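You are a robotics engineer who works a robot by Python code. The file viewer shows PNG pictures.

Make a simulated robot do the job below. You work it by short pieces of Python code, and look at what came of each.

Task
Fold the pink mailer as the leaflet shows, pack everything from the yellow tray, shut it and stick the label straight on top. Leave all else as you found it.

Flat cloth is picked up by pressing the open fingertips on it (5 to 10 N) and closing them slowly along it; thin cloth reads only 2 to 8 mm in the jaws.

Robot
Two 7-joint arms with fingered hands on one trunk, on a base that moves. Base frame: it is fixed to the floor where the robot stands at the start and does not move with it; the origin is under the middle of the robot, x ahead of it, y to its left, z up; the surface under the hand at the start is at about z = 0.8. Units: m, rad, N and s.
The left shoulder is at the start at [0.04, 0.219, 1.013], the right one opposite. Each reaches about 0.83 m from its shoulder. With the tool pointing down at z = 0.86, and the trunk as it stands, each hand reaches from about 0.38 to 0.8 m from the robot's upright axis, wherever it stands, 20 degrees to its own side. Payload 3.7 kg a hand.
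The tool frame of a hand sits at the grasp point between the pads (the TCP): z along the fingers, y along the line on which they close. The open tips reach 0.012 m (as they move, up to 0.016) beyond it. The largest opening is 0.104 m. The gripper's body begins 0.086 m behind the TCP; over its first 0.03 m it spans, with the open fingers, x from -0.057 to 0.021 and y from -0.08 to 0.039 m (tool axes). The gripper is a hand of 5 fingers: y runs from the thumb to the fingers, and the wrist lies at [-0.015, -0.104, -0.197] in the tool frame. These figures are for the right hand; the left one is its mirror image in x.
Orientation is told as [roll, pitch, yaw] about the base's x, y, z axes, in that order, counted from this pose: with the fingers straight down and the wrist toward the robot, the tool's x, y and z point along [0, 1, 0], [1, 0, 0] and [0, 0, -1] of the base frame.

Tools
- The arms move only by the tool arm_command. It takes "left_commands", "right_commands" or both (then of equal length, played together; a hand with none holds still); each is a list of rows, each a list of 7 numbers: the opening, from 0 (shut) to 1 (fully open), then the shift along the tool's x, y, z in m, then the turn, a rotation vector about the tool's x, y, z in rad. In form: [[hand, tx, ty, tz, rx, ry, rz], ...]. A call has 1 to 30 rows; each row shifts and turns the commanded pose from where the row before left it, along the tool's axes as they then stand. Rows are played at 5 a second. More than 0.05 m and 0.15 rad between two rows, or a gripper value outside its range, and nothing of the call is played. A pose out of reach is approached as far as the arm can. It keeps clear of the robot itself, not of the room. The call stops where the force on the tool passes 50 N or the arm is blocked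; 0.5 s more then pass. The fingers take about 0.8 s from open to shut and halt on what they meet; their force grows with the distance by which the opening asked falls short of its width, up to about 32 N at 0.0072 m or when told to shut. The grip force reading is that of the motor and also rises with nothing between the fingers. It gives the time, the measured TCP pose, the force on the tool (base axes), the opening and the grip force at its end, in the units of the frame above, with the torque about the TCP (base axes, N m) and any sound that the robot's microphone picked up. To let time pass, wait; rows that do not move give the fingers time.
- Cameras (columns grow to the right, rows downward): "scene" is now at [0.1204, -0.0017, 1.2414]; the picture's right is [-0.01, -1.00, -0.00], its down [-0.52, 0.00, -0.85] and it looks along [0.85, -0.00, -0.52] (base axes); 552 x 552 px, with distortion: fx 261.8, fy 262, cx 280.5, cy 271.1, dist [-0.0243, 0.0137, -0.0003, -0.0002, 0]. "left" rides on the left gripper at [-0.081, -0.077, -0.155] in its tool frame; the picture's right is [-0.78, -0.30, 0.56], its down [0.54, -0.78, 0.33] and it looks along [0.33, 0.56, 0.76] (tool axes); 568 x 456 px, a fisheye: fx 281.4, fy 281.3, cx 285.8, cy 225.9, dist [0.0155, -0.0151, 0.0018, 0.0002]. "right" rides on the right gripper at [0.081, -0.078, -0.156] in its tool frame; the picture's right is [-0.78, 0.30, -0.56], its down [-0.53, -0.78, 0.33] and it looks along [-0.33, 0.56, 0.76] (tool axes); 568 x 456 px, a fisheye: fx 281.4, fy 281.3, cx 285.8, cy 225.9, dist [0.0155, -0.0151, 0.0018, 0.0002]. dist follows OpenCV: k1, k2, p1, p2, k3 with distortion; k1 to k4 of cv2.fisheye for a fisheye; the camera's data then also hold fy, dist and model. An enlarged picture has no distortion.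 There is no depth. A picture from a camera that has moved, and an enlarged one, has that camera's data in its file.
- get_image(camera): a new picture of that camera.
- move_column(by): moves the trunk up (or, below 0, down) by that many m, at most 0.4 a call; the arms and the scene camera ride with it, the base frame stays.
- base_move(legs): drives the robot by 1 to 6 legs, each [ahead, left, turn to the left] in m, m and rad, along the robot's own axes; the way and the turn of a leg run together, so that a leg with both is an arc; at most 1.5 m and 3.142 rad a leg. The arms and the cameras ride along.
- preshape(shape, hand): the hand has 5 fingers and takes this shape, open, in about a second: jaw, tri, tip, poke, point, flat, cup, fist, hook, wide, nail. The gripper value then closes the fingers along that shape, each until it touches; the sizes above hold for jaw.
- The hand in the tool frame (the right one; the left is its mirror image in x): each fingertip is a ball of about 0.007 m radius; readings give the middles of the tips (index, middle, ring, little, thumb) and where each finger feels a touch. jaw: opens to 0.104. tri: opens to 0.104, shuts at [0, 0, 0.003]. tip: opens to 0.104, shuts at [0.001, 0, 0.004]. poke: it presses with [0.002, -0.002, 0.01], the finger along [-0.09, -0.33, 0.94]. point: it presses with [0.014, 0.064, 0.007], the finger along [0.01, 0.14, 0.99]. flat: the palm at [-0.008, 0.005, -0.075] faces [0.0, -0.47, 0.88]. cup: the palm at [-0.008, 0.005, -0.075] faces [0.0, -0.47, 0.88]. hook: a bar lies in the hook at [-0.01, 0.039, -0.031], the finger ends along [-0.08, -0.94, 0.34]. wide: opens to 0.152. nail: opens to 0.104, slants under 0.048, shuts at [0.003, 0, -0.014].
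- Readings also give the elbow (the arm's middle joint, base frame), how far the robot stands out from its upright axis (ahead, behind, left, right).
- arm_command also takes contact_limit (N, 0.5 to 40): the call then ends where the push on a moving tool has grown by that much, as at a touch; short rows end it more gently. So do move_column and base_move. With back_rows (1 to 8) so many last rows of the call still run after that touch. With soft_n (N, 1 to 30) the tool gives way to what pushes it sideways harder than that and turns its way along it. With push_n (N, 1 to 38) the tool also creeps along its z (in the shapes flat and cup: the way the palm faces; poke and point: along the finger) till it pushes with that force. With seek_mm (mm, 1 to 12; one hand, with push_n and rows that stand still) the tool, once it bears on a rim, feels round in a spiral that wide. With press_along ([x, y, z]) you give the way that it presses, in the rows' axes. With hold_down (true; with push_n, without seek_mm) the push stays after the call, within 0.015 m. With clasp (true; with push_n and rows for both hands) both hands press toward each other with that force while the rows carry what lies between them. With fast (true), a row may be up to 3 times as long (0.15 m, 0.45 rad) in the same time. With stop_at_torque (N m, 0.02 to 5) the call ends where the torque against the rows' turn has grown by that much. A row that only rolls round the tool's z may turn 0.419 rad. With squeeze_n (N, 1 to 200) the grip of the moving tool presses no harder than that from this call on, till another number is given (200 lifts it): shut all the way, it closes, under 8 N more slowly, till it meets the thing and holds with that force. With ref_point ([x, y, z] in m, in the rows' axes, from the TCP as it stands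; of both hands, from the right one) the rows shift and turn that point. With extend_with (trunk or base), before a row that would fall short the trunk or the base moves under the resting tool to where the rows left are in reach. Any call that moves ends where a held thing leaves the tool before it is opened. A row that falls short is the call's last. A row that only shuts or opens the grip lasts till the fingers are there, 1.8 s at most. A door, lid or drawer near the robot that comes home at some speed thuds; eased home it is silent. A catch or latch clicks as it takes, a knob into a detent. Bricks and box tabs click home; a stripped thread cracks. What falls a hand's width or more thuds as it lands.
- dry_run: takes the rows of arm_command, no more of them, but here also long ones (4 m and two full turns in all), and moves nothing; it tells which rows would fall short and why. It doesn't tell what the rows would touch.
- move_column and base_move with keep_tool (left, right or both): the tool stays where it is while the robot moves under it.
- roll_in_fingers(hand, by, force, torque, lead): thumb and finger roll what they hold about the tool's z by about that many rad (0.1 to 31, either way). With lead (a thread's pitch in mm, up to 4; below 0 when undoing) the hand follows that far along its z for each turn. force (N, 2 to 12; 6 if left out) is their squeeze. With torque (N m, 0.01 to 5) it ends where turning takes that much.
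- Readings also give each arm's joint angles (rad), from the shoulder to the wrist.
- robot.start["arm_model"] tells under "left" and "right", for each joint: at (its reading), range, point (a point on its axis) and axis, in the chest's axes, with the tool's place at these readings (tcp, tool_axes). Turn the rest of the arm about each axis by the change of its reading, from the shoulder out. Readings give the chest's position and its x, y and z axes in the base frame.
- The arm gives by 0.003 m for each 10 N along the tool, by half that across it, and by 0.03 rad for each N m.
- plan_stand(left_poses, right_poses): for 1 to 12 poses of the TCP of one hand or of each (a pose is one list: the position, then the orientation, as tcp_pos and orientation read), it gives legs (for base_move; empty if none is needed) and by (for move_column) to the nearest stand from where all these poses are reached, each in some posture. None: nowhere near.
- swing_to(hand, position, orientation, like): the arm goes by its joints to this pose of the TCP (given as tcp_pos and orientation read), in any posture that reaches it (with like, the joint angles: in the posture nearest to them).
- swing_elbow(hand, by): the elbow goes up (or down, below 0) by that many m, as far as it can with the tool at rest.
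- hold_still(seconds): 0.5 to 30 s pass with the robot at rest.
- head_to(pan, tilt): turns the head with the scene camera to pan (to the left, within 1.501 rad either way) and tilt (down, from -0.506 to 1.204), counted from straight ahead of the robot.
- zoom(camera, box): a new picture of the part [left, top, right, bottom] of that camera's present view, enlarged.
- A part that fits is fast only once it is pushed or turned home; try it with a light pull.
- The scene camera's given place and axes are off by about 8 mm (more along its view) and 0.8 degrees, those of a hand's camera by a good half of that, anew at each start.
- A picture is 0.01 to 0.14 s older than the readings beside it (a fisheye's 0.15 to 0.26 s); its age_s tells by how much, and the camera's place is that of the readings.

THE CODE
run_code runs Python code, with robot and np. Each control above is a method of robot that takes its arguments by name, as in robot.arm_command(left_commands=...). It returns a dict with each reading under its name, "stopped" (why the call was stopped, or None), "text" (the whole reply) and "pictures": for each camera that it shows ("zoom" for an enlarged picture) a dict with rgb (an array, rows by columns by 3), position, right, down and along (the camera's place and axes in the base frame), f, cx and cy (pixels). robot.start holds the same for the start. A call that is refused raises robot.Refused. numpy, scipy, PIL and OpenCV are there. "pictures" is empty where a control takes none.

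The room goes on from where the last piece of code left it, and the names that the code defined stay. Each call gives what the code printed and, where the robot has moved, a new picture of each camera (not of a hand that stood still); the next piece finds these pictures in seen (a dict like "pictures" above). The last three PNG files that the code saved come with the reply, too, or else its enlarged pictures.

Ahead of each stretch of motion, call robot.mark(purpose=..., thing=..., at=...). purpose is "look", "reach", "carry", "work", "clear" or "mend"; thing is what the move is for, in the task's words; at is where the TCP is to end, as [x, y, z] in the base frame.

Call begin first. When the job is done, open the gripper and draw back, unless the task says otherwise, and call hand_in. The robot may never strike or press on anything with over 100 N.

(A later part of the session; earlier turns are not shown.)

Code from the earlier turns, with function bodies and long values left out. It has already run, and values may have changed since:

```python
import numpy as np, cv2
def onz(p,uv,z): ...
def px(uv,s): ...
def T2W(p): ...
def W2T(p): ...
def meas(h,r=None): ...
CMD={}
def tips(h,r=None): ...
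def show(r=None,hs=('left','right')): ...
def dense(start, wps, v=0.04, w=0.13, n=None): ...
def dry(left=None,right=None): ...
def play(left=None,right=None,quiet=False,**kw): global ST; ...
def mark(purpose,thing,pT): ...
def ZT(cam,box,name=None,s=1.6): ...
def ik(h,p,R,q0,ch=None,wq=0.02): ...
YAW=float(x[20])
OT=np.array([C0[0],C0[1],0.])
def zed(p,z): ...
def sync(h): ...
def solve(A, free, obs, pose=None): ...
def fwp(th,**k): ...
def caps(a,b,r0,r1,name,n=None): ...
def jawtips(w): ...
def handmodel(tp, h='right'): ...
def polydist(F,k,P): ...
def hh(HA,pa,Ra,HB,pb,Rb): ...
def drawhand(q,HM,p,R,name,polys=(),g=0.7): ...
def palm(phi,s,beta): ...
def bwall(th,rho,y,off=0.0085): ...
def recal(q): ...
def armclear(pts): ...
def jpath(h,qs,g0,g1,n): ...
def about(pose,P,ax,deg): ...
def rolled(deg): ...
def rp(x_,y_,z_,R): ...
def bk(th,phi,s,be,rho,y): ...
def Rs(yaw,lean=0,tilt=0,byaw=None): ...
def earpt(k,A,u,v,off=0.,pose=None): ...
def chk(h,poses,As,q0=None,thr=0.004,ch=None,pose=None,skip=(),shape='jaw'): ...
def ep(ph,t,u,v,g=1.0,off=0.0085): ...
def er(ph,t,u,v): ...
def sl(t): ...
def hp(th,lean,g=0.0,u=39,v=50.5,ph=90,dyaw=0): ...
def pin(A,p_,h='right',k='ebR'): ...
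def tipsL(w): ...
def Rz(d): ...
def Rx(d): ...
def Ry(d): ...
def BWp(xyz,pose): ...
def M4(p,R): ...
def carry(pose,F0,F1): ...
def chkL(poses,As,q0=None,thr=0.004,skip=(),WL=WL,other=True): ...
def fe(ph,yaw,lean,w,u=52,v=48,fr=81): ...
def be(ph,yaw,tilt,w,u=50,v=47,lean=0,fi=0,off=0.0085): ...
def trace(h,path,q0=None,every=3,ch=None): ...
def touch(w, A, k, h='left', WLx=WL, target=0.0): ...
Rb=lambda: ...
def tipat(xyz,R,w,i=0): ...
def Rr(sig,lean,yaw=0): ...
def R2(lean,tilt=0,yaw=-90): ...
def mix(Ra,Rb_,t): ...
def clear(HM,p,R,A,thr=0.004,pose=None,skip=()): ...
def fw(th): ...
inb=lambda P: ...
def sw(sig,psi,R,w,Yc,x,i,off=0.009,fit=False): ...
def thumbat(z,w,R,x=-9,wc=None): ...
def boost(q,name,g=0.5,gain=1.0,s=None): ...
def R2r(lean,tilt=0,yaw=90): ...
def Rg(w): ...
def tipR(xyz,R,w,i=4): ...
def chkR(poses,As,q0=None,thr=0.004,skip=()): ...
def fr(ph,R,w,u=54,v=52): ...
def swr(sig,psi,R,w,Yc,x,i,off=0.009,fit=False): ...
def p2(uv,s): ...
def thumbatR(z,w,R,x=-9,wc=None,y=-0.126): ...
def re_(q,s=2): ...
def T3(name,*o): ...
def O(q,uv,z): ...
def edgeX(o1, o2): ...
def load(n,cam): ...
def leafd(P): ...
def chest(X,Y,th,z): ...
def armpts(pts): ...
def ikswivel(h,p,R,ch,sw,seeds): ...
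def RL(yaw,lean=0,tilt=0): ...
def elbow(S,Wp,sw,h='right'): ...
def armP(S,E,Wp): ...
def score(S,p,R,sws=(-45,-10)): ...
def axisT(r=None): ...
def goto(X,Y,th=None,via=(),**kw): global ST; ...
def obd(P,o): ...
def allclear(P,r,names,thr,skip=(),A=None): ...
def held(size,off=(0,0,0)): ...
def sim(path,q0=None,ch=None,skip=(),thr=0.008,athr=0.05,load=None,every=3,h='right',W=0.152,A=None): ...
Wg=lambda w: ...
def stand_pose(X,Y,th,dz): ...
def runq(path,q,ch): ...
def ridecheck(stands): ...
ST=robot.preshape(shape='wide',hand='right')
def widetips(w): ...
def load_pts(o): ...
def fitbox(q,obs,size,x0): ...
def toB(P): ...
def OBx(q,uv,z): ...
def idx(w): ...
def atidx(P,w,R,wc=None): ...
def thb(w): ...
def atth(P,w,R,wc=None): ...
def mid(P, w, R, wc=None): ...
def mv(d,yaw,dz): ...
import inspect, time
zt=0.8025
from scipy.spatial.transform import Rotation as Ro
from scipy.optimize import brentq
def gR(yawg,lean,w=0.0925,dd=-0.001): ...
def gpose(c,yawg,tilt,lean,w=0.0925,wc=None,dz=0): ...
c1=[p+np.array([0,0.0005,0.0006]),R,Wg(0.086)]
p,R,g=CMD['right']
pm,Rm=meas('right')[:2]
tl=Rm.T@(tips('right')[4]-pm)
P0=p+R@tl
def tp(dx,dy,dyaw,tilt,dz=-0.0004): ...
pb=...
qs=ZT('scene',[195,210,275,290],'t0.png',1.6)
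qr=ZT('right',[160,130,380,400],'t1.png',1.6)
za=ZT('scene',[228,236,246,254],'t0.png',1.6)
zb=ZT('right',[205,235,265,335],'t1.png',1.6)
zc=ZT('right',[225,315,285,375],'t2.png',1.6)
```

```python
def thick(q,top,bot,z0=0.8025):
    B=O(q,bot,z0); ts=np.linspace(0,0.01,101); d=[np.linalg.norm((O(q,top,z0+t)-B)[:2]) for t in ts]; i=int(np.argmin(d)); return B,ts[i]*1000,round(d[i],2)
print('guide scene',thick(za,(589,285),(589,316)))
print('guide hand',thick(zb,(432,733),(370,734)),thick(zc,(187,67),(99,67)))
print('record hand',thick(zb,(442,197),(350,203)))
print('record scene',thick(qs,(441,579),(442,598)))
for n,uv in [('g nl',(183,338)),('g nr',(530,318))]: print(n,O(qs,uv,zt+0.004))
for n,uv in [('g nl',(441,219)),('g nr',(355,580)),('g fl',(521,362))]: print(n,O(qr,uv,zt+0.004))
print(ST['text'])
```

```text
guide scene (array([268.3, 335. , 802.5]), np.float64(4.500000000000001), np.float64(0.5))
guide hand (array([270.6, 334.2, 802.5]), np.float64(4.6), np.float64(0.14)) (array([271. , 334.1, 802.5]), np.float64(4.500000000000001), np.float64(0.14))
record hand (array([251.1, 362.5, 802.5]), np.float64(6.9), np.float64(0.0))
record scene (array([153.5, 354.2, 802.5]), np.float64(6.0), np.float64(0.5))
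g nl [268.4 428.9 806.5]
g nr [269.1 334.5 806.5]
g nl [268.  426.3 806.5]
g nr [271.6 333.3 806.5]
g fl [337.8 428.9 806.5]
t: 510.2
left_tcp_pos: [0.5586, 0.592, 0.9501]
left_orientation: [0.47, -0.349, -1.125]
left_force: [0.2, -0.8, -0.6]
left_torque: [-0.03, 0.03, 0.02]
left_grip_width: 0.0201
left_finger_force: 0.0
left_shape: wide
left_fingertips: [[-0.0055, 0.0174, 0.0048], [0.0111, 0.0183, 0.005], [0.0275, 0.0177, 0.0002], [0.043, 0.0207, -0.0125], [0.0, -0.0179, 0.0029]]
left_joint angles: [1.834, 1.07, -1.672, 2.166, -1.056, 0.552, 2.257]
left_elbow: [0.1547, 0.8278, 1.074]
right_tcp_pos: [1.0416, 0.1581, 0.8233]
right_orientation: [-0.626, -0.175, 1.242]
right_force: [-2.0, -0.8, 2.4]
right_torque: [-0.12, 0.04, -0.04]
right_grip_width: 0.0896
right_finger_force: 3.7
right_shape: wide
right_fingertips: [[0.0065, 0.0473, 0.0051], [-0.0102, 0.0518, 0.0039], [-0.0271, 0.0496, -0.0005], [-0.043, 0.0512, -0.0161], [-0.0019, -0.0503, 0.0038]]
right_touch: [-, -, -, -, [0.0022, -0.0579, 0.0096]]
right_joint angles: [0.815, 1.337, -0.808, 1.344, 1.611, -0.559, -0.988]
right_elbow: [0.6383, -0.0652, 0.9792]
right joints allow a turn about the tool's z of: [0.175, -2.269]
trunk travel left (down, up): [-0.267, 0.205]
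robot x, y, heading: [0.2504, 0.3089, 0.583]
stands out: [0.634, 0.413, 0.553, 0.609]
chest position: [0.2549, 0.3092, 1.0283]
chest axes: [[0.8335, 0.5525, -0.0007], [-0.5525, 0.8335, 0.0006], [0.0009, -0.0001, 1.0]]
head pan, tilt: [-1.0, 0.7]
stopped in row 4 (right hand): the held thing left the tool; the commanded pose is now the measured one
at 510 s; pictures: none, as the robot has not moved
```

```python
print([ (j['range']) for j in robot.start['arm_model']['right']['joints']] if 'joints' in robot.start['arm_model']['right'] else robot.start['arm_model']['right'].keys())
CMD['right'][2]=Wg(0.086)
q0=ST['right_joint angles']
for yw,ln in [(1.5,2),(1.5,-5),(1.5,-13),(10,2),(20,2)]:
    print('---',yw,ln)
    a0=[np.array([0.285,0.385,0.85]),RL(80,32,6),Wg(0.1)]
    a1=atth((0.139,0.384,0.835),0.105,RL(yw,ln,1.3))
    a2=atth((0.139,0.384,0.812),0.105,RL(yw,ln,1.3))
    a3=atth((0.158,0.384,0.812),0.105,RL(yw,ln,1.3))
    a4=atth((0.19,0.384,0.812),0.105,RL(yw,ln,24))
    pth=dense(CMD['right'],[a0,a1,a2,a3,a4],0.03,0.12)
    sim(pth,every=5,skip=('table','guide','record'),athr=0.0,thr=0.004)
```

```text
dict_keys(['at', 'range', 'point', 'axis', 'slides', 'tcp', 'tool_axes'])
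--- 1.5 2
0 [288 384 847] [ 0.94  1.3  -0.82  1.39  1.37 -0.75 -0.71] e0 [-10  50 982]   
5 [243 385 849] [ 0.92  1.29 -0.8   1.64  0.86 -1.03  0.28] e0 [-10  52 980]   
10 [206 386 844] [ 0.95  1.19 -0.78  1.72  0.7  -1.45  0.88] e0 [ -3  81 964]   
15 [223 386 816] [ 0.94  1.09 -0.78  1.58  0.61 -1.55  1.15] e0 [ -1 107 947]   
18 [243 386 838] [ 0.87  1.14 -0.83  1.73  0.27 -1.46  1.33] e0 [ -5  89 945]   
--- 1.5 -5
0 [288 384 848] [ 0.94  1.3  -0.82  1.39  1.36 -0.75 -0.71] e0 [-10  51 982]   
5 [243 385 849] [ 0.91  1.32 -0.8   1.64  0.91 -0.98  0.28] e0 [-12  46 982]   
10 [207 385 845] [ 0.91  1.25 -0.76  1.74  0.76 -1.34  0.93] e0 [ -7  63 971]   
15 [223 385 816] [ 0.89  1.16 -0.75  1.63  0.69 -1.43  1.24] e0 [ -5  83 954]   
18 [244 383 838] [ 0.81  1.2  -0.8   1.77  0.3  -1.37  1.45] e0 [-10  70 951]   
--- 1.5 -13
0 [287 384 848] [ 0.94  1.3  -0.82  1.39  1.36 -0.75 -0.71] e0 [-10  51 982]   
5 [243 385 849] [ 0.89  1.34 -0.8   1.63  0.96 -0.92  0.27] e0 [-14  39 986]   
10 [207 385 845] [ 0.87  1.32 -0.75  1.75  0.83 -1.2   0.98] e0 [-13  43 980]   
15 [222 385 816] [ 0.83  1.25 -0.74  1.67  0.77 -1.27  1.33] e0 [-11  58 964]   
18 [244 380 837] [ 0.74  1.27 -0.78  1.81  0.32 -1.26  1.61] e0 [-15  48 961]   
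--- 10 2
0 [288 384 847] [ 0.94  1.3  -0.82  1.38  1.37 -0.75 -0.72] e0 [-10  50 982]   
5 [240 391 849] [ 0.94  1.28 -0.81  1.63  0.89 -1.04  0.25] e0 [ -8  56 978]   
10 [202 394 843] [ 0.96  1.18 -0.78  1.7   0.74 -1.43  0.86] e0 [ -2  84 964]   
15 [233 394 820] [ 0.9   1.14 -0.79  1.64  0.56 -1.37  1.1 ] e0 [ -4  89 951]   
17 [243 394 838] [ 0.83  1.19 -0.81  1.76  0.32 -1.31  1.26] e0 [ -9  72 952]   
--- 20 2
0 [288 384 848] [ 0.94  1.3  -0.82  1.39  1.36 -0.75 -0.71] e0 [-10  50 982]   
5 [231 398 848] [ 0.95  1.26 -0.81  1.63  0.91 -1.07  0.27] e0 [ -7  61 977]   
10 [195 404 839] [ 0.98  1.16 -0.78  1.67  0.81 -1.43  0.87] e0 [ -1  90 963]   
15 [240 403 838] [ 0.79  1.26 -0.79  1.77  0.4  -1.11  1.16] e0 [-13  55 960]
at 510 s; pictures: none, as the robot has not moved
```

```python
print(robot.start['arm_model']['right']['range'])
for yw,ln in [(1.5,2),(1.5,-4)]:
    a0=[np.array([0.285,0.385,0.85]),RL(80,32,6),Wg(0.1)]
    a1=atth((0.139,0.384,0.835),0.105,RL(yw,ln,1.3))
    a2=atth((0.139,0.384,0.812),0.105,RL(yw,ln,1.3))
    a3=atth((0.158,0.384,0.812),0.105,RL(yw,ln,1.3))
    a4=atth((0.19,0.384,0.812),0.105,RL(yw,ln,24))
    pth=dense(CMD['right'],[a0,a1,a2,a3,a4],0.03,0.12)
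    print(dry(None,pth))
zd=ZT('right',[240,100,340,400],'t1.png',1.6)
ze=ZT('scene',[225,215,265,255],'t0.png',1.6)
```

```text
[[-1.15192, 2.96706], [-0.40143, 2.56563], [-2.56563, 2.56563], [0.03491, 2.51327], [-2.86234, 2.86234], [-2.00713, 2.00713], [-3.00197, 3.00197]]
every row is in reach
right fingertips at the last pose, as now bent (base frame): [[1.039, 0.176, 0.852], [1.038, 0.159, 0.856], [1.03, 0.145, 0.859], [1.02, 0.132, 0.875], [0.951, 0.194, 0.814]]
every row is in reach
right fingertips at the last pose, as now bent (base frame): [[1.038, 0.172, 0.853], [1.037, 0.154, 0.855], [1.029, 0.14, 0.857], [1.019, 0.125, 0.87], [0.951, 0.193, 0.814]]
at 510 s; pictures: scene, t1.png, t0.png
```

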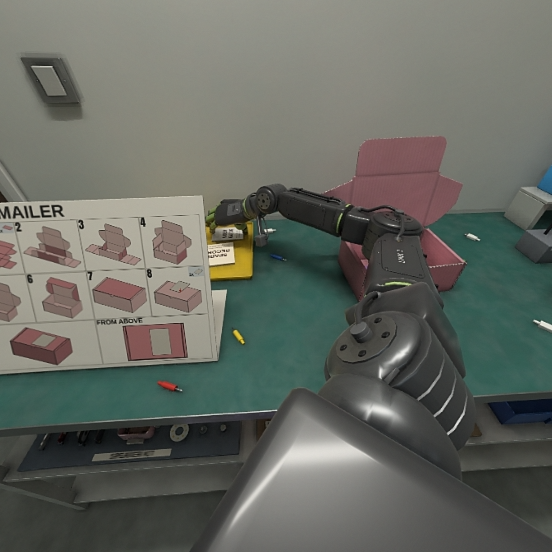

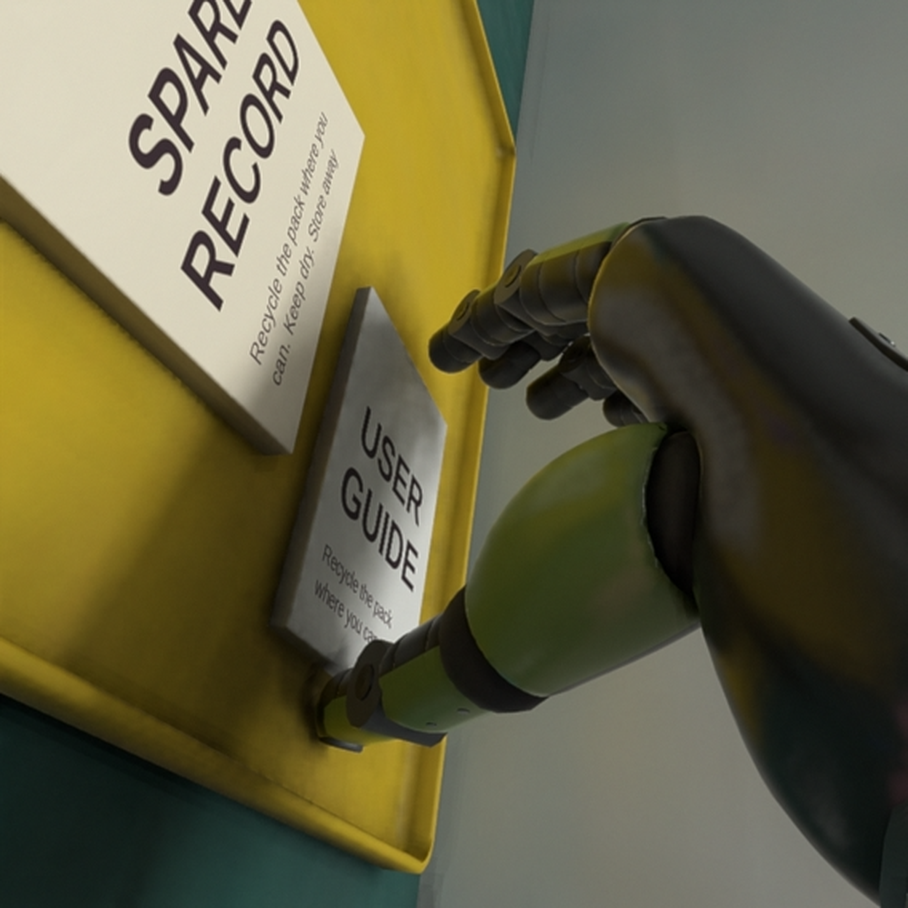

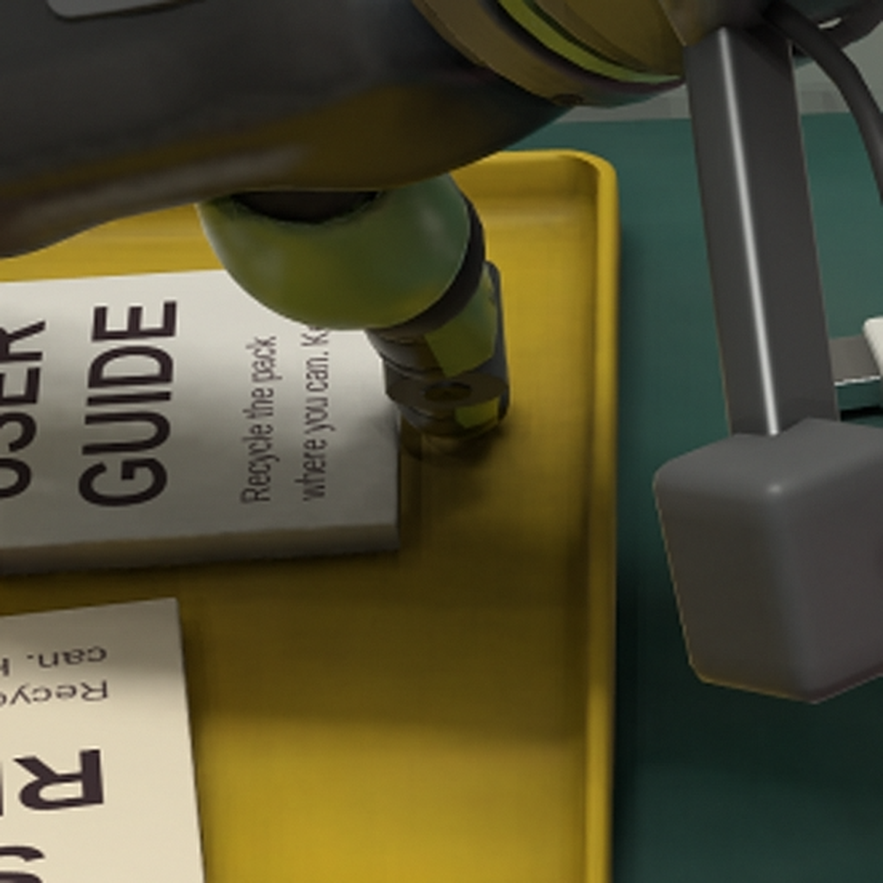

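```python
T3('rim corner far-right outer top',(zd,(428,866)),(ze,(612,160)))
for z in (0.813,0.815,0.817):
    print(z,[O(zd,uv,z)[:2] for uv in [(487,400),(462,590),(437,800),(514,152)]],[O(ze,uv,z)[:2] for uv in [(500,153),(500,162)]])
print('foot',[O(zd,uv,0.8025)[:2] for uv in [(467,400),(415,790)]],O(ze,(500,200),0.8025))
print('wall',O(ze,(650,120),0.7997),O(zd,(517,150),0.7997),O(zd,(419,890),0.7997))
print('guide',O(zd,(371,288),0.807),O(zd,(288,628),0.807),O(zd,(446,423),0.807), 'rec',O(zd,(292,452),0.809),O(zd,(364,134),0.809))
```

```text
rim corner far-right outer top [348.5 303.8 815.6] [0.2 0.2]
0.813 [array([358.7, 454.1]), array([356.3, 378.1]), array([356.6, 319.6]), array([354.8, 604.2])] [array([356.6, 320.4]), array([354. , 320.4])]
0.815 [array([352.8, 449.6]), array([350.5, 375.6]), array([350.8, 318.7]), array([349.1, 595.8])] [array([353.2, 320.2]), array([350.6, 320.2])]
0.817 [array([346.9, 445.1]), array([344.6, 373.2]), array([344.9, 317.8]), array([343.3, 587.3])] [array([349.7, 320. ]), array([347.1, 320. ])]
foot [array([365.2, 459.8]), array([367. , 323.1])] [361.  321.3 802.5]
wall [387.5 298.7 799.7] [398.4 669.4 799.7] [389.1 301.2 799.7]
guide [267.9 426.2 807. ] [270.5 334.  807. ] [336.2 428.6 807. ] rec [251.5 363.2 809. ] [241.  458.2 809. ]
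at 510 s; pictures: none, as the robot has not moved
```

```python
RA=RL(1.5,2,1.3)
wA=0.107
a0=[np.array([0.287,0.383,0.848]),RL(82,32,6),Wg(0.1)]
a1=atidx((0.2595,0.390,0.826),wA,RA)
a1h=[a1[0]+np.array([0,0,0.012]),RL(10,5,1.5),a1[2]]
pth=dense(CMD['right'],[a0,a1h,a1],0.03,0.14)
print(len(pth)); sim(pth,every=4,skip=('table',),athr=0.0,thr=0.006)
mark('mend','user guide',a1[0])
r=play(None,pth)
print(tips('right')); print(ST['right_fingertips'])
qr=ZT('right',[160,100,400,400],'t1.png',1.6)
qs=ZT('scene',[195,210,275,290],'t0.png',1.6)
```

```text
12
0 [287 383 848] [ 0.96  1.29 -0.82  1.37  1.38 -0.79 -0.74] e0 [ -9  53 982]   
4 [241 383 847] [ 0.93  1.3  -0.81  1.64  0.89 -1.02  0.24] e0 [-11  49 982]   
8 [205 383 843] [ 0.96  1.2  -0.79  1.71  0.73 -1.43  0.82] e0 [ -3  78 967]   
11 [200 383 827] [ 0.96  1.11 -0.77  1.65  0.68 -1.62  1.17] e0 [  0 101 954]   
t 513.1 stopped None
right pos [198.8 384.9 827. ] ypr [ 1.2 -1.3 -2.1] F [ 0.2 -0.5  0.7] Tq [ 0.01 -0.01 -0.01] w 0.105 ff 0.1 elb [ -1. 100. 961.] q [0.988, 1.126, -0.806, 1.66, 0.693, -1.621, 1.189]
  | right joints allow a turn about the tool's z of: [1.92, -2.443]
[[0.25924823 0.39166964 0.82639511]
 [0.25973402 0.37454043 0.8257139 ]
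 [0.26056014 0.35911235 0.83038529]
 [0.25845111 0.34364667 0.84960156]
 [0.13869396 0.38361066 0.82501607]]
[[0.0055, 0.0605, 0.0018], [-0.0116, 0.0606, 0.0031], [-0.0272, 0.0612, -0.001], [-0.0433, 0.0592, -0.0197], [0.0, -0.0602, 0.0006]]
at 513 s; pictures: scene, right, t1.png, t0.png
```

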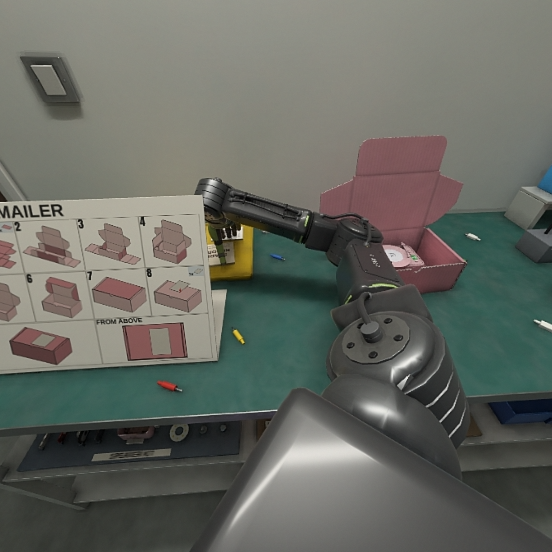

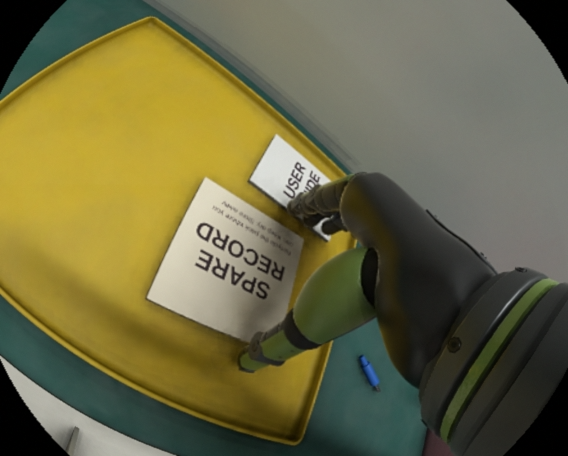

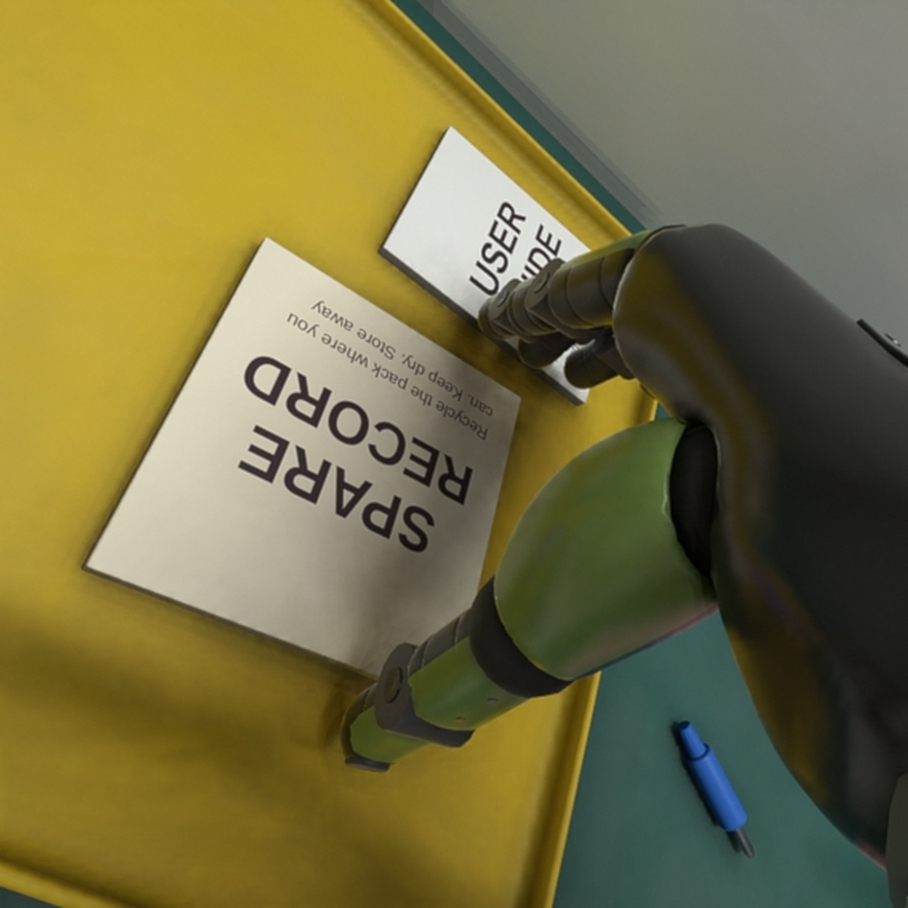

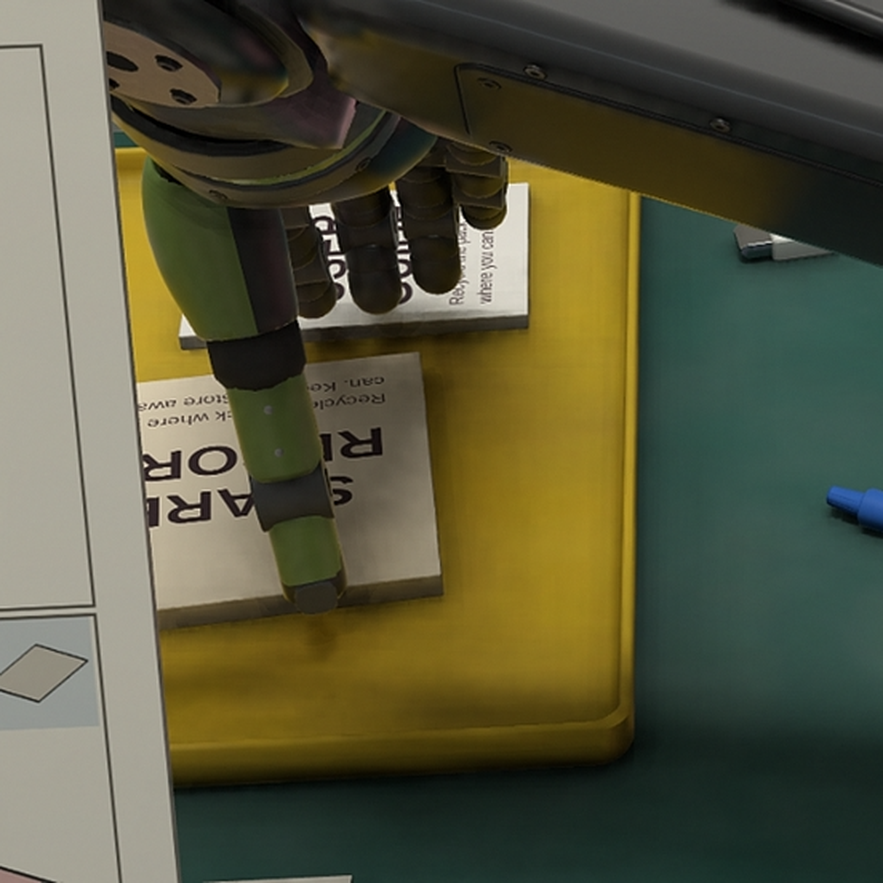

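```python
print('guide',O(qr,(383,248),0.807),O(qr,(583,402),0.807),O(qr,(451,127),0.807))
print('rec',O(qr,(267,238),0.809),O(qr,(521,398),0.809),O(qr,(87,567),0.809),O(qr,(370,673),0.809))
print('rim',O(qr,(500,105),0.815),O(qr,(510,102),0.815),O(qr,(400,12),0.815))
print('tipcheck',[ (onz(qr,px(uv,qr['s']),z)*1000).round(1) for uv,z in [((497,320),0.8264),((370,735),0.825)]])
```

```text
guide [267.8 432.5 807. ] [269.4 339.  807. ] [337.4 433.  807. ]
rec [241.7 463.3 809. ] [251.4 366.2 809. ] [144.4 453.7 809. ] [151.6 382.3 809. ]
rim [358.  422.1 815. ] [364.2 419.  815. ] [357.1 472.3 815. ]
tipcheck [array([256.7, 394. , 826.4]), array([136.8, 384.8, 825. ])]
at 513 s; pictures: none, as the robot has not moved
```

```python
RA=RL(1.8,2.5,0.3)
a2=atidx((0.2597,0.390,0.8155),wA,RA)
a3=atidx((0.2597,0.390,0.8075),wA,RA)
mark('mend','user guide',atidx((0.2597,0.390,0.811),wA,RA)[0])
r=play(None,dense(CMD['right'],[a2],0.006,0.1)+dense(a2,[a3],0.0025,0.1),contact_limit=1.5)
print(tips('right')); print(ST['right_fingertips']); print(CMD['right'][0])
```

```text
t 514.8 stopped stopped in row 6 (right hand): the force on the tool changed by as much as was asked; the commanded pose now lies on the row's line, as far along as the tool got
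right pos [199.6 381.6 813.9] ypr [ 2.  -0.6 -2.5] F [-0.   0.6 -0.9] Tq [ 0.01  0.   -0.02] w 0.104 ff 0.0 elb [ -2. 101. 953.] q [0.965, 1.121, -0.81, 1.644, 0.696, -1.599, 1.18]
  | right joints allow a turn about the tool's z of: [1.745, -2.269]
  | stopped in row 6 (right hand): the force on the tool changed by as much as was asked; the commanded pose now lies on the row's line, as far along as the tool got
[[0.25994027 0.38911873 0.81246491]
 [0.26063863 0.37199201 0.81191935]
 [0.26172335 0.35661577 0.81670733]
 [0.26005883 0.34128713 0.83607643]
 [0.13818535 0.37983694 0.81216854]]
[[0.0055, 0.0605, 0.0018], [-0.0116, 0.0606, 0.0031], [-0.0272, 0.0612, -0.001], [-0.0433, 0.0592, -0.0197], [0.0004, -0.0615, 0.0011]]
[0.19986834 0.38252199 0.81358001]
at 515 s; pictures: scene, right
```

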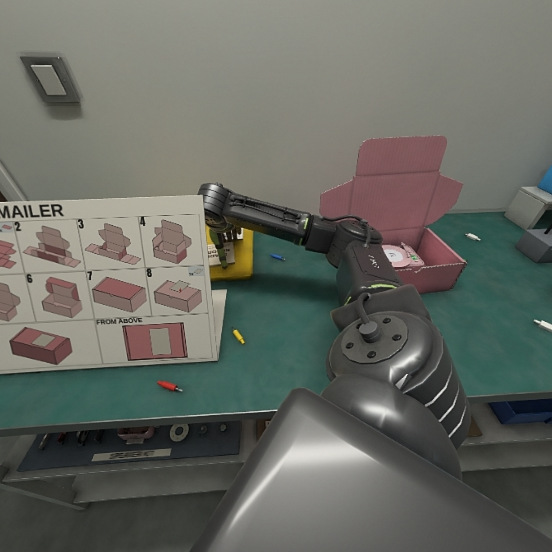

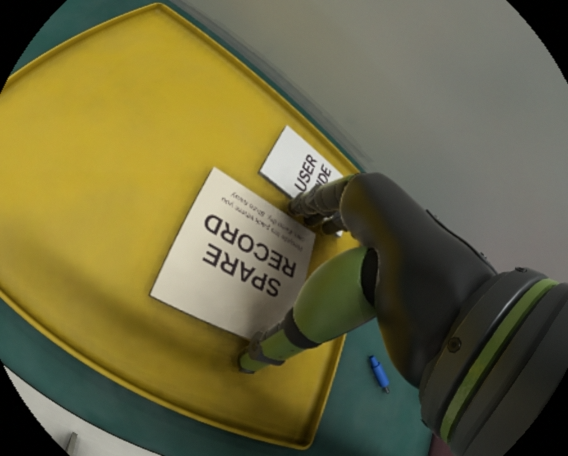

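```python
p,R,g=CMD['right']
RA2=RL(1.8,2.5,0.0)
tc=p+R@thb(wA)
b=atth(tc+np.array([0.026,0,0.0]),wA,RA2)
b_=atth(tc+np.array([0.004,0,0.0]),wA,RA2)
mark('work','user guide',b[0])
r=play(None,[b_]+dense(b_,[b],0.0035,0.1),contact_limit=1.5)
print(tips('right')); print(ST['right_fingertips']); print(CMD['right'][0])
qr=ZT('right',[160,100,400,400],'t1.png',1.6)
qs=ZT('scene',[195,210,275,290],'t0.png',1.6)
```

```text
t 515.8 stopped stopped in row 2 (right hand): the force on the tool changed by as much as was asked; the commanded pose now lies on the row's line, as far along as the tool got
right pos [200.8 383.  814.3] ypr [ 1.9 -0.2 -2.5] F [0.3 0.2 0.9] Tq [ 0.   -0.04  0.  ] w 0.1039 ff 0.0 elb [ -2. 100. 955.] q [0.967, 1.121, -0.806, 1.635, 0.7, -1.597, 1.173]
  | right_touch: [-, [-0.0067, 0.0641, 0.0115], -, -, -]
  | right joints allow a turn about the tool's z of: [1.745, -2.269]
  | stopped in row 2 (right hand): the force on the tool changed by as much as was asked; the commanded pose now lies on the row's line, as far along as the tool got
[[0.26104772 0.39042486 0.81244675]
 [0.26209985 0.37359266 0.811472  ]
 [0.26279569 0.35791515 0.81665191]
 [0.26123676 0.34257492 0.83602062]
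 [0.13927544 0.38138571 0.81299933]]
[[0.0055, 0.0605, 0.0018], [-0.0113, 0.061, 0.0035], [-0.0272, 0.0612, -0.001], [-0.0433, 0.0592, -0.0197], [0.0004, -0.0615, 0.0011]]
[0.20141374 0.3825427  0.81332758]
at 516 s; pictures: scene, t1.png, t0.png
```

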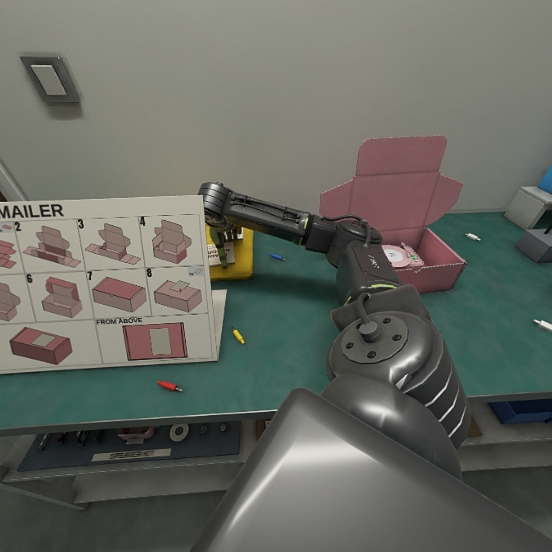

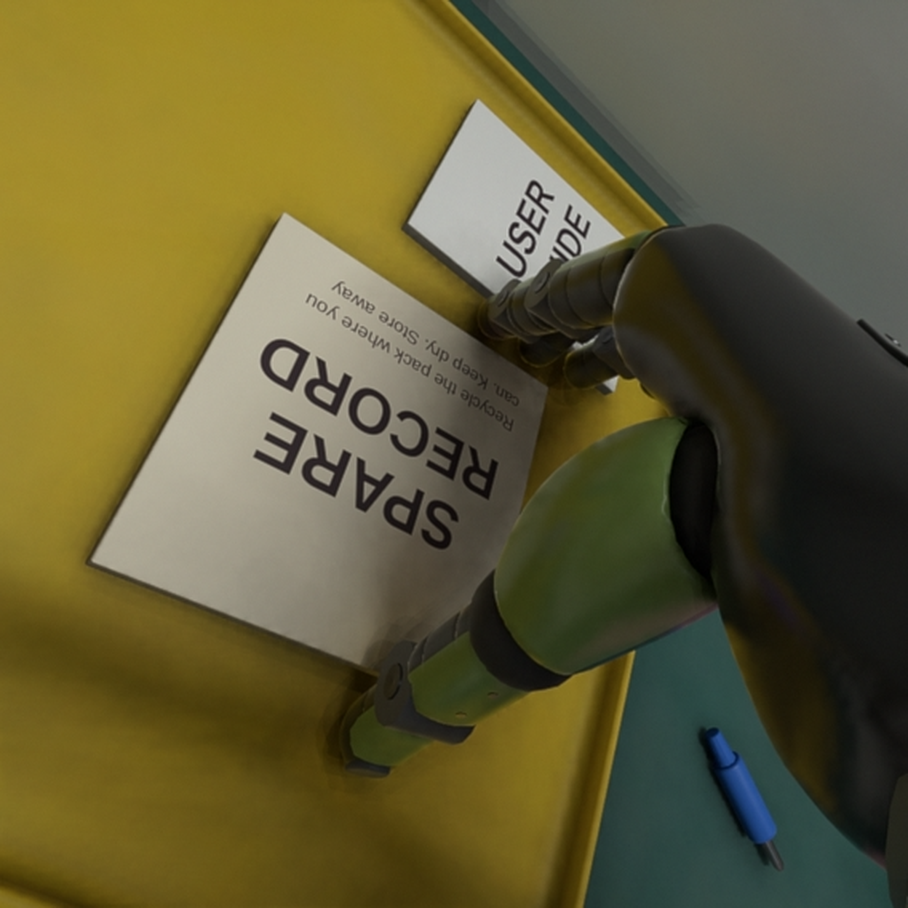

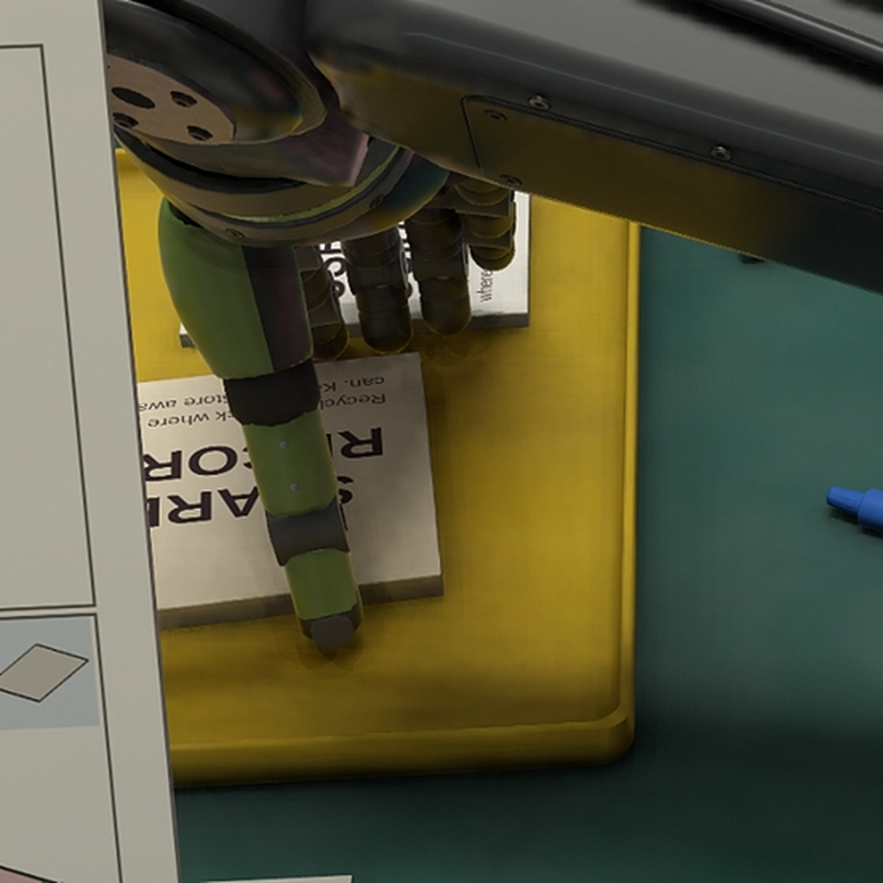

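```python
zi=ZT('right',[280,168,360,248],'t1.png',1.6)
zs=ZT('scene',[220,232,245,252],'t0.png',1.6)
```

```text
at 516 s; pictures: t1.png, t0.png
```

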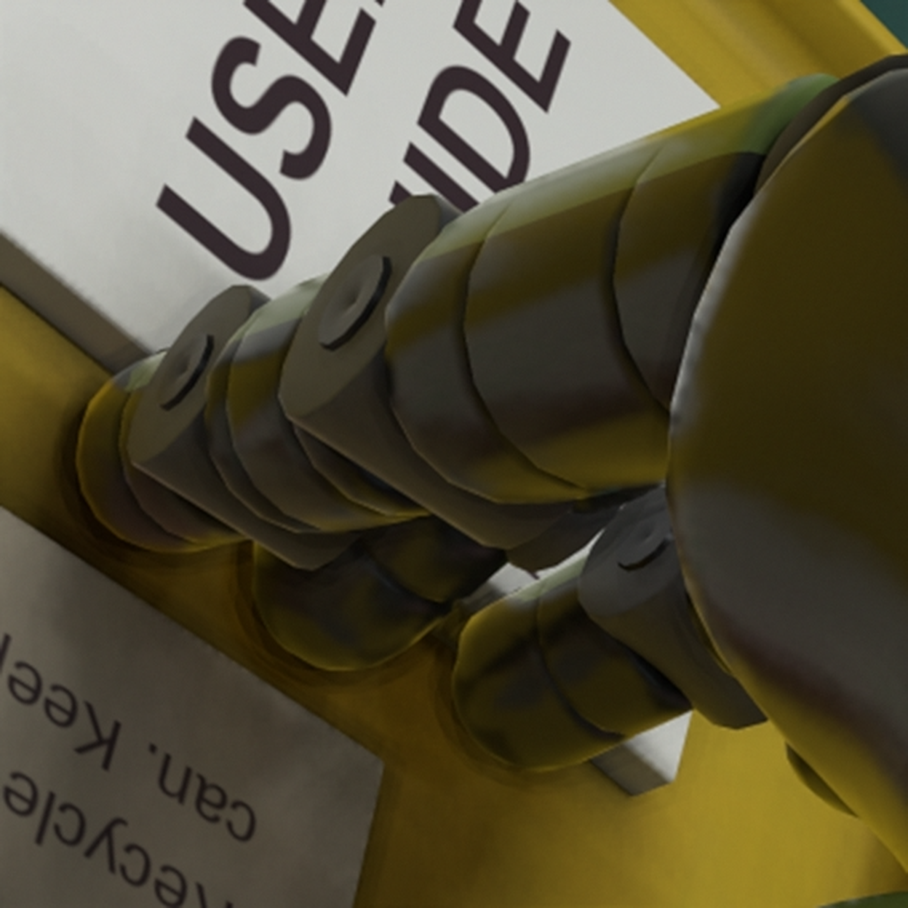

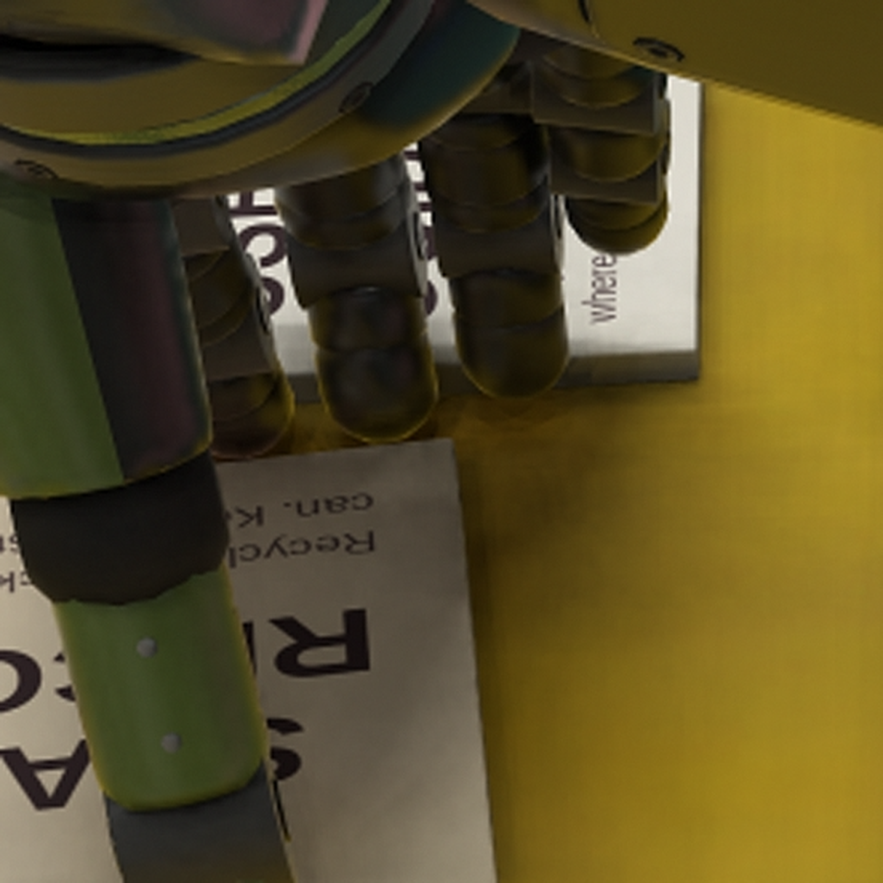

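```python
print([k for k in zi.keys()])
pm,Rm=meas('right')[:2]
def toolray(q,uv):
    A=onz(q,px(uv,q['s']),0.80); B=onz(q,px(uv,q['s']),0.90)
    return Rm.T@(A-pm),Rm.T@(B-pm)
def onx(q,uv,x):
    A,B=toolray(q,uv); t=(x-A[0])/(B[0]-A[0]); return ((A+t*(B-A))*1000).round(1)
for x in (0.0125,0.014,0.016):
    print(x,'DIP',onx(zi,(186,372),x),'PIP',onx(zi,(353,303),x))
print('tip',onx(zi,(165,462),0.0055),'mid tip',onx(zi,(340,585),-0.0113),'ring tip',onx(zi,(535,688),-0.0272))
for x in (-0.0197,-0.018): print('ring DIP',onx(zi,(643,548),x))
```

```text
['position', 'right', 'down', 'along', 'f', 'cx', 'cy', 'age_s', 'rgb', 'raw', 's']
0.0125 DIP [12.5 59.2 -4.9] PIP [ 12.5  54.  -25.4]
0.014 DIP [14.  56.2 -8.3] PIP [ 14.   51.1 -28.3]
0.016 DIP [ 16.   52.2 -12.7] PIP [ 16.   47.2 -32.2]
tip [ 5.5 62.7  8.3] mid tip [-11.3  62.2   7.2] ring tip [-27.2  60.9   1.7]
ring DIP [-19.7  60.4 -17.6]
ring DIP [-18.   58.1 -20. ]
at 516 s; pictures: none, as the robot has not moved
```

```python
IL=np.array([0.0055,0.0605,0.0018]); TL=np.array([0.0004,-0.0615,0.0011]); ML=np.array([-0.0113,0.061,0.0035])
def RAf(yaw,lean,dth=0.0017):
    t=brentq(lambda t:(RL(yaw,lean,t)@(TL-IL))[2]-dth,-10,10); return RL(yaw,lean,t)
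RB=RAf(-1.5,14)
gA=CMD['right'][2]
def atI(P,R): return [np.array(P)-R@IL,R,gA]
print('thumb',(RB@(TL-IL)*1000).round(1),'mid nail',(RB@(ML+np.array([.0046,.0031,.008])-IL)*1000).round(1))
c0=atI((0.2605,0.386,0.8125),RB); c1=atI((0.2605,0.386,0.8080),RB)
pth=dense(CMD['right'],[c0],0.01,0.11)
sim(pth+[c1,atI((0.28,0.386,0.8105),RB),atI((0.297,0.386,0.857),Ro.from_rotvec(np.array([0,-1,0])*0.39).as_matrix()@RB)],every=1,skip=('table','guide','record'),athr=0.02,thr=0.01)
mark('work','user guide',c0[0])
r=play(None,pth)
print(tips('right'))
r=play(None,dense(c0,[c1],0.0015,0.1),contact_limit=1.2)
print(tips('right')); print(ST['right_fingertips']); print(CMD['right'][0]+CMD['right'][1]@IL)
```

```text
thumb [-122.1   -1.6    1.7] mid nail [  3.2 -14.3  -6.5]
0 [201 383 814] [ 0.1   0.32 -0.08  0.13  1.82 -0.23  1.14] e1241 [  15 -142 -757]  {'table': 'upper -1911'} 
1 [200 383 815] [ 0.1   0.33 -0.13  0.13  1.73 -0.21  0.96] e1245 [  14 -141 -757]  {'table': 'upper -1911'} 
2 [200 383 811] [ 0.1   0.33 -0.12  0.13  1.73 -0.21  0.96] e1241 [  14 -141 -757]  {'table': 'upper -1911'} 
3 [219 383 813] [ 0.11  0.32 -0.13  0.13  1.72 -0.21  0.96] e1244 [  17 -141 -757]  {'table': 'upper -1911'} 
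4 [240 383 837] [ 0.12  0.31 -0.26  0.13  1.46 -0.17  1.14] e1242 [  22 -140 -758]  {'table': 'upper -1911'} 
t 516.6 stopped None
right pos [ 101.8  304.9 -864.5] ypr [108.2  -4.5 178.9] F [ 0.   0.2 -1.1] Tq [-0.02  0.    0.  ] w 0.1054 ff 0.1 elb [ -95.   52. -956.] q [1.077, 0.988, -0.899, 1.524, 0.583, -1.805, 1.098]
  | right joints allow a turn about the tool's z of: [1.396, -2.269]
[[ 0.0882589   0.36379734 -0.85785565]
 [ 0.0728048   0.35788561 -0.85662184]
 [ 0.05694307  0.35453659 -0.8611989 ]
 [ 0.04213772  0.34914292 -0.88029366]
 [ 0.12132695  0.2467063  -0.8681848 ]]
t 517.8 stopped stopped in row 3 (right hand): the force on the tool changed by as much as was asked; the commanded pose now lies on the row's line, as far along as the tool got
right pos [ 101.5  304.2 -863.3] ypr [108.   -4.3 179.2] F [ 0.3  0.6 -1. ] Tq [-0.07  0.    0.03] w 0.1062 ff 0.0 elb [ -94.   48. -954.] q [1.072, 0.988, -0.899, 1.525, 0.579, -1.799, 1.101]
  | right_touch: [[0.0079, 0.0605, 0.0078], -, -, -, -]
  | right joints allow a turn about the tool's z of: [1.396, -2.269]
  | stopped in row 3 (right hand): the force on the tool changed by as much as was asked; the commanded pose now lies on the row's line, as far along as the tool got
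[[ 0.08812948  0.36317946 -0.85683569]
 [ 0.07266106  0.35732105 -0.8555292 ]
 [ 0.05677457  0.35400313 -0.8600426 ]
 [ 0.0418921   0.34857863 -0.87906856]
 [ 0.12080031  0.24594495 -0.86679491]]
[[0.0055, 0.0605, 0.0018], [-0.011, 0.0598, 0.0034], [-0.0272, 0.0612, -0.001], [-0.0433, 0.0592, -0.0197], [0.0004, -0.0615, 0.0011]]
[ 0.08793517  0.36367148 -0.85611172]
at 518 s; pictures: scene, right
```

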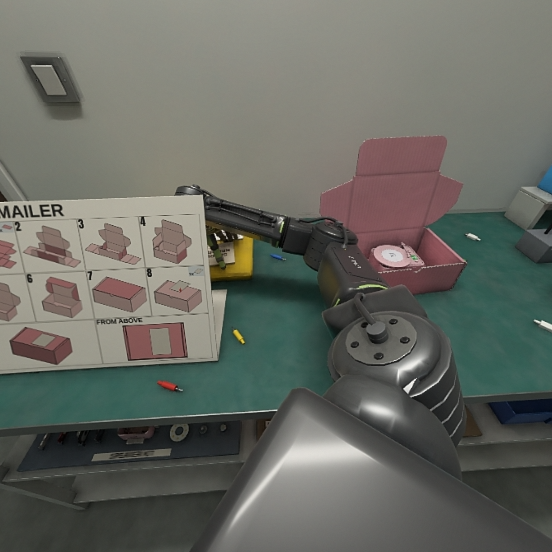

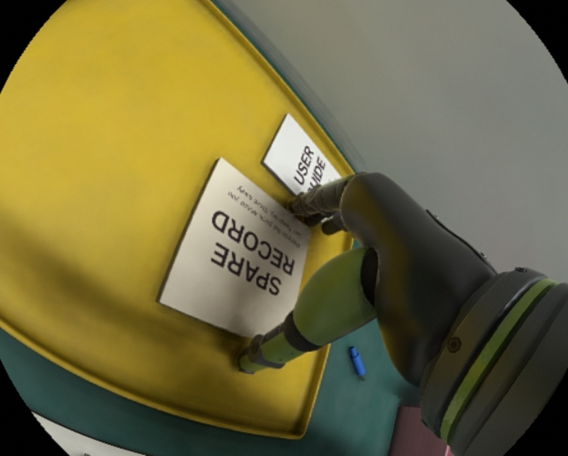

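```python
import dis
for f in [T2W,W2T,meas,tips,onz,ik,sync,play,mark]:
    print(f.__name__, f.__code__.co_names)
users={k:[n for n,f in list(globals().items()) if callable(f) and hasattr(f,'__code__') and k in f.__code__.co_names] for k in ['RB','RA','IL','TL','ML','gA','zf','Lg','up','tp','tl','P0','zt','gc','za','zb','zc','zd','ze','zi','zs','qs','qr','pm','Rm','wA','tc','b','p','R','g','r','a0','a1','a2','a3','a4','c0','c1','thick','onx','toolray','gR','gpose']}
print({k:v for k,v in users.items() if v})
dis.dis(T2W)
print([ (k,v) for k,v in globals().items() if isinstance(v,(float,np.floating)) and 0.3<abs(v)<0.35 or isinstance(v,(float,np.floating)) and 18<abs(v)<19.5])
```

```text
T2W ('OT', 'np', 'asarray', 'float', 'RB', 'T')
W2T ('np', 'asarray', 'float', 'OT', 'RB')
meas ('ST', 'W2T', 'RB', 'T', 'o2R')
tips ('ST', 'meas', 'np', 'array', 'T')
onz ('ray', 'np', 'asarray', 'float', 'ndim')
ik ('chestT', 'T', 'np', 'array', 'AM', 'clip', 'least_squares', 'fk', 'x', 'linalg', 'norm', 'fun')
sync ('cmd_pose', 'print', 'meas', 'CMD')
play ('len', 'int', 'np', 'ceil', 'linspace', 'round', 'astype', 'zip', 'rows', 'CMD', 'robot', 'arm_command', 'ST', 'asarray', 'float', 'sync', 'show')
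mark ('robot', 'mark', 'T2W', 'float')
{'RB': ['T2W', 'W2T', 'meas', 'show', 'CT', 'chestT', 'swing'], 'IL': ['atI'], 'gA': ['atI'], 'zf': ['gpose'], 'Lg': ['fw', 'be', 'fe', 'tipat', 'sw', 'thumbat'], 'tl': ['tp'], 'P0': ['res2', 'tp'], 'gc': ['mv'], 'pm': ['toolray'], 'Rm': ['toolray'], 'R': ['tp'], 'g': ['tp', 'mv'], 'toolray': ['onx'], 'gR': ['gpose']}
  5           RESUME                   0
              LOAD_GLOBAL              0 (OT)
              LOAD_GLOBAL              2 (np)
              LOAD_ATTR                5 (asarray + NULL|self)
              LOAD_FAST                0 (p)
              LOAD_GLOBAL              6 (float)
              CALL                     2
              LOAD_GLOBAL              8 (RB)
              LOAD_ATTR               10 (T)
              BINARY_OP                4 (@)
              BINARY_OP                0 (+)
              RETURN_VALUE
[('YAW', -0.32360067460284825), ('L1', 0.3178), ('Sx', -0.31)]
at 518 s; pictures: none, as the robot has not moved
```

```python
RN=RB.copy()          # the hand orientation I had meant to keep
c_,s_=np.cos(YAW),np.sin(YAW)
RB=np.array([[c_,-s_,0],[s_,c_,0],[0,0,1.]])
print(W2T([1.0416,0.1581,0.8233]))
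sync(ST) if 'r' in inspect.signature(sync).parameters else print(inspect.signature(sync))
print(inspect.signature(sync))
print(CMD['right'],CMD['left'][0]); show()
print(tips('right')); print(CMD['right'][0]+CMD['right'][1]@IL)
np.save('RBframe.npy',RB); RB_SAFE=RB.copy(); OT_SAFE=np.array(OT).copy()
```

```text
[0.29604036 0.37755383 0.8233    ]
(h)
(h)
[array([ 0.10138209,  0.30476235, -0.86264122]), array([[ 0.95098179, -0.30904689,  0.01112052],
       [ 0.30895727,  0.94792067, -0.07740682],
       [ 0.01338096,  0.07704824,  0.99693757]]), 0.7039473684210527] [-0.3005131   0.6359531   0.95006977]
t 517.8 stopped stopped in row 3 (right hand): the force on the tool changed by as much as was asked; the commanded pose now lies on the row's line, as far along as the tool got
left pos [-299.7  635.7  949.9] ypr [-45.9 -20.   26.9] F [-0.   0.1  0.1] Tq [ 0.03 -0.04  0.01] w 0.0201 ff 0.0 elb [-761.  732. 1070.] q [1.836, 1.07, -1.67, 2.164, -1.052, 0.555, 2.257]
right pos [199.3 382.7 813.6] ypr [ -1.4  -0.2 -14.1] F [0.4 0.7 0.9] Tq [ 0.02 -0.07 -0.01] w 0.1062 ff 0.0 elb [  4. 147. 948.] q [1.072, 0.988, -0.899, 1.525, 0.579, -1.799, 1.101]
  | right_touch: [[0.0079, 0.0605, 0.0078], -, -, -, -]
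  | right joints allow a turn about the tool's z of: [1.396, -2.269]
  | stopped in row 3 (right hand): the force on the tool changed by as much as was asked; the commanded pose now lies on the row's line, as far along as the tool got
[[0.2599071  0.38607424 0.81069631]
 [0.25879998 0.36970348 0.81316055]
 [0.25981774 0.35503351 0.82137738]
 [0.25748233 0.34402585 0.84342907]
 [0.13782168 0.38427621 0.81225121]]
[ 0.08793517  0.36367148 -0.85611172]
at 518 s; pictures: none, as the robot has not moved
```

```python
p_,R_,g_=CMD['right']
CMD['right']=[W2T(OT+p_@RN.T),RB.T@RN@R_,g_]
print(CMD['right'][0], CMD['right'][0]+CMD['right'][1]@IL, np.degrees(Ro.from_matrix(CMD['right'][1].T@RN).magnitude()))
print('left',CMD['left'][0], np.degrees(Ro.from_matrix(CMD['left'][1].T@meas('left')[1]).magnitude()))
Ic=CMD['right'][0]+CMD['right'][1]@IL
pitch_=lambda a: Ro.from_rotvec(np.array([0,-1,0])*np.radians(a)).as_matrix()
sim([atI((0.28,0.386,0.8105),RN),atI((0.285,0.386,0.83),pitch_(10)@RN),atI((0.297,0.386,0.857),pitch_(22)@RN)],every=1,skip=('table','guide','record'),athr=0.04,thr=0.03)
```

```text
[0.19987235 0.38256466 0.81302129] [0.26048529 0.3858713  0.81004171] 0.047200692959999103
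left [-0.3005131   0.6359531   0.95006977] 0.15097607794427662
0 [219 383 813] [ 1.09  0.97 -0.9   1.43  0.57 -1.74  1.05] e0 [  6 152 952]   
1 [225 383 822] [ 1.06  1.   -0.94  1.54  0.43 -1.73  1.15] e0 [  4 141 949]  {'leaf': 'fore 36'} 
2 [240 383 837] [ 1.04  1.02 -0.99  1.61  0.24 -1.7   1.25] e0 [  3 135 947]  {'leaf': 'fore 31'}
at 518 s; pictures: none, as the robot has not moved
```

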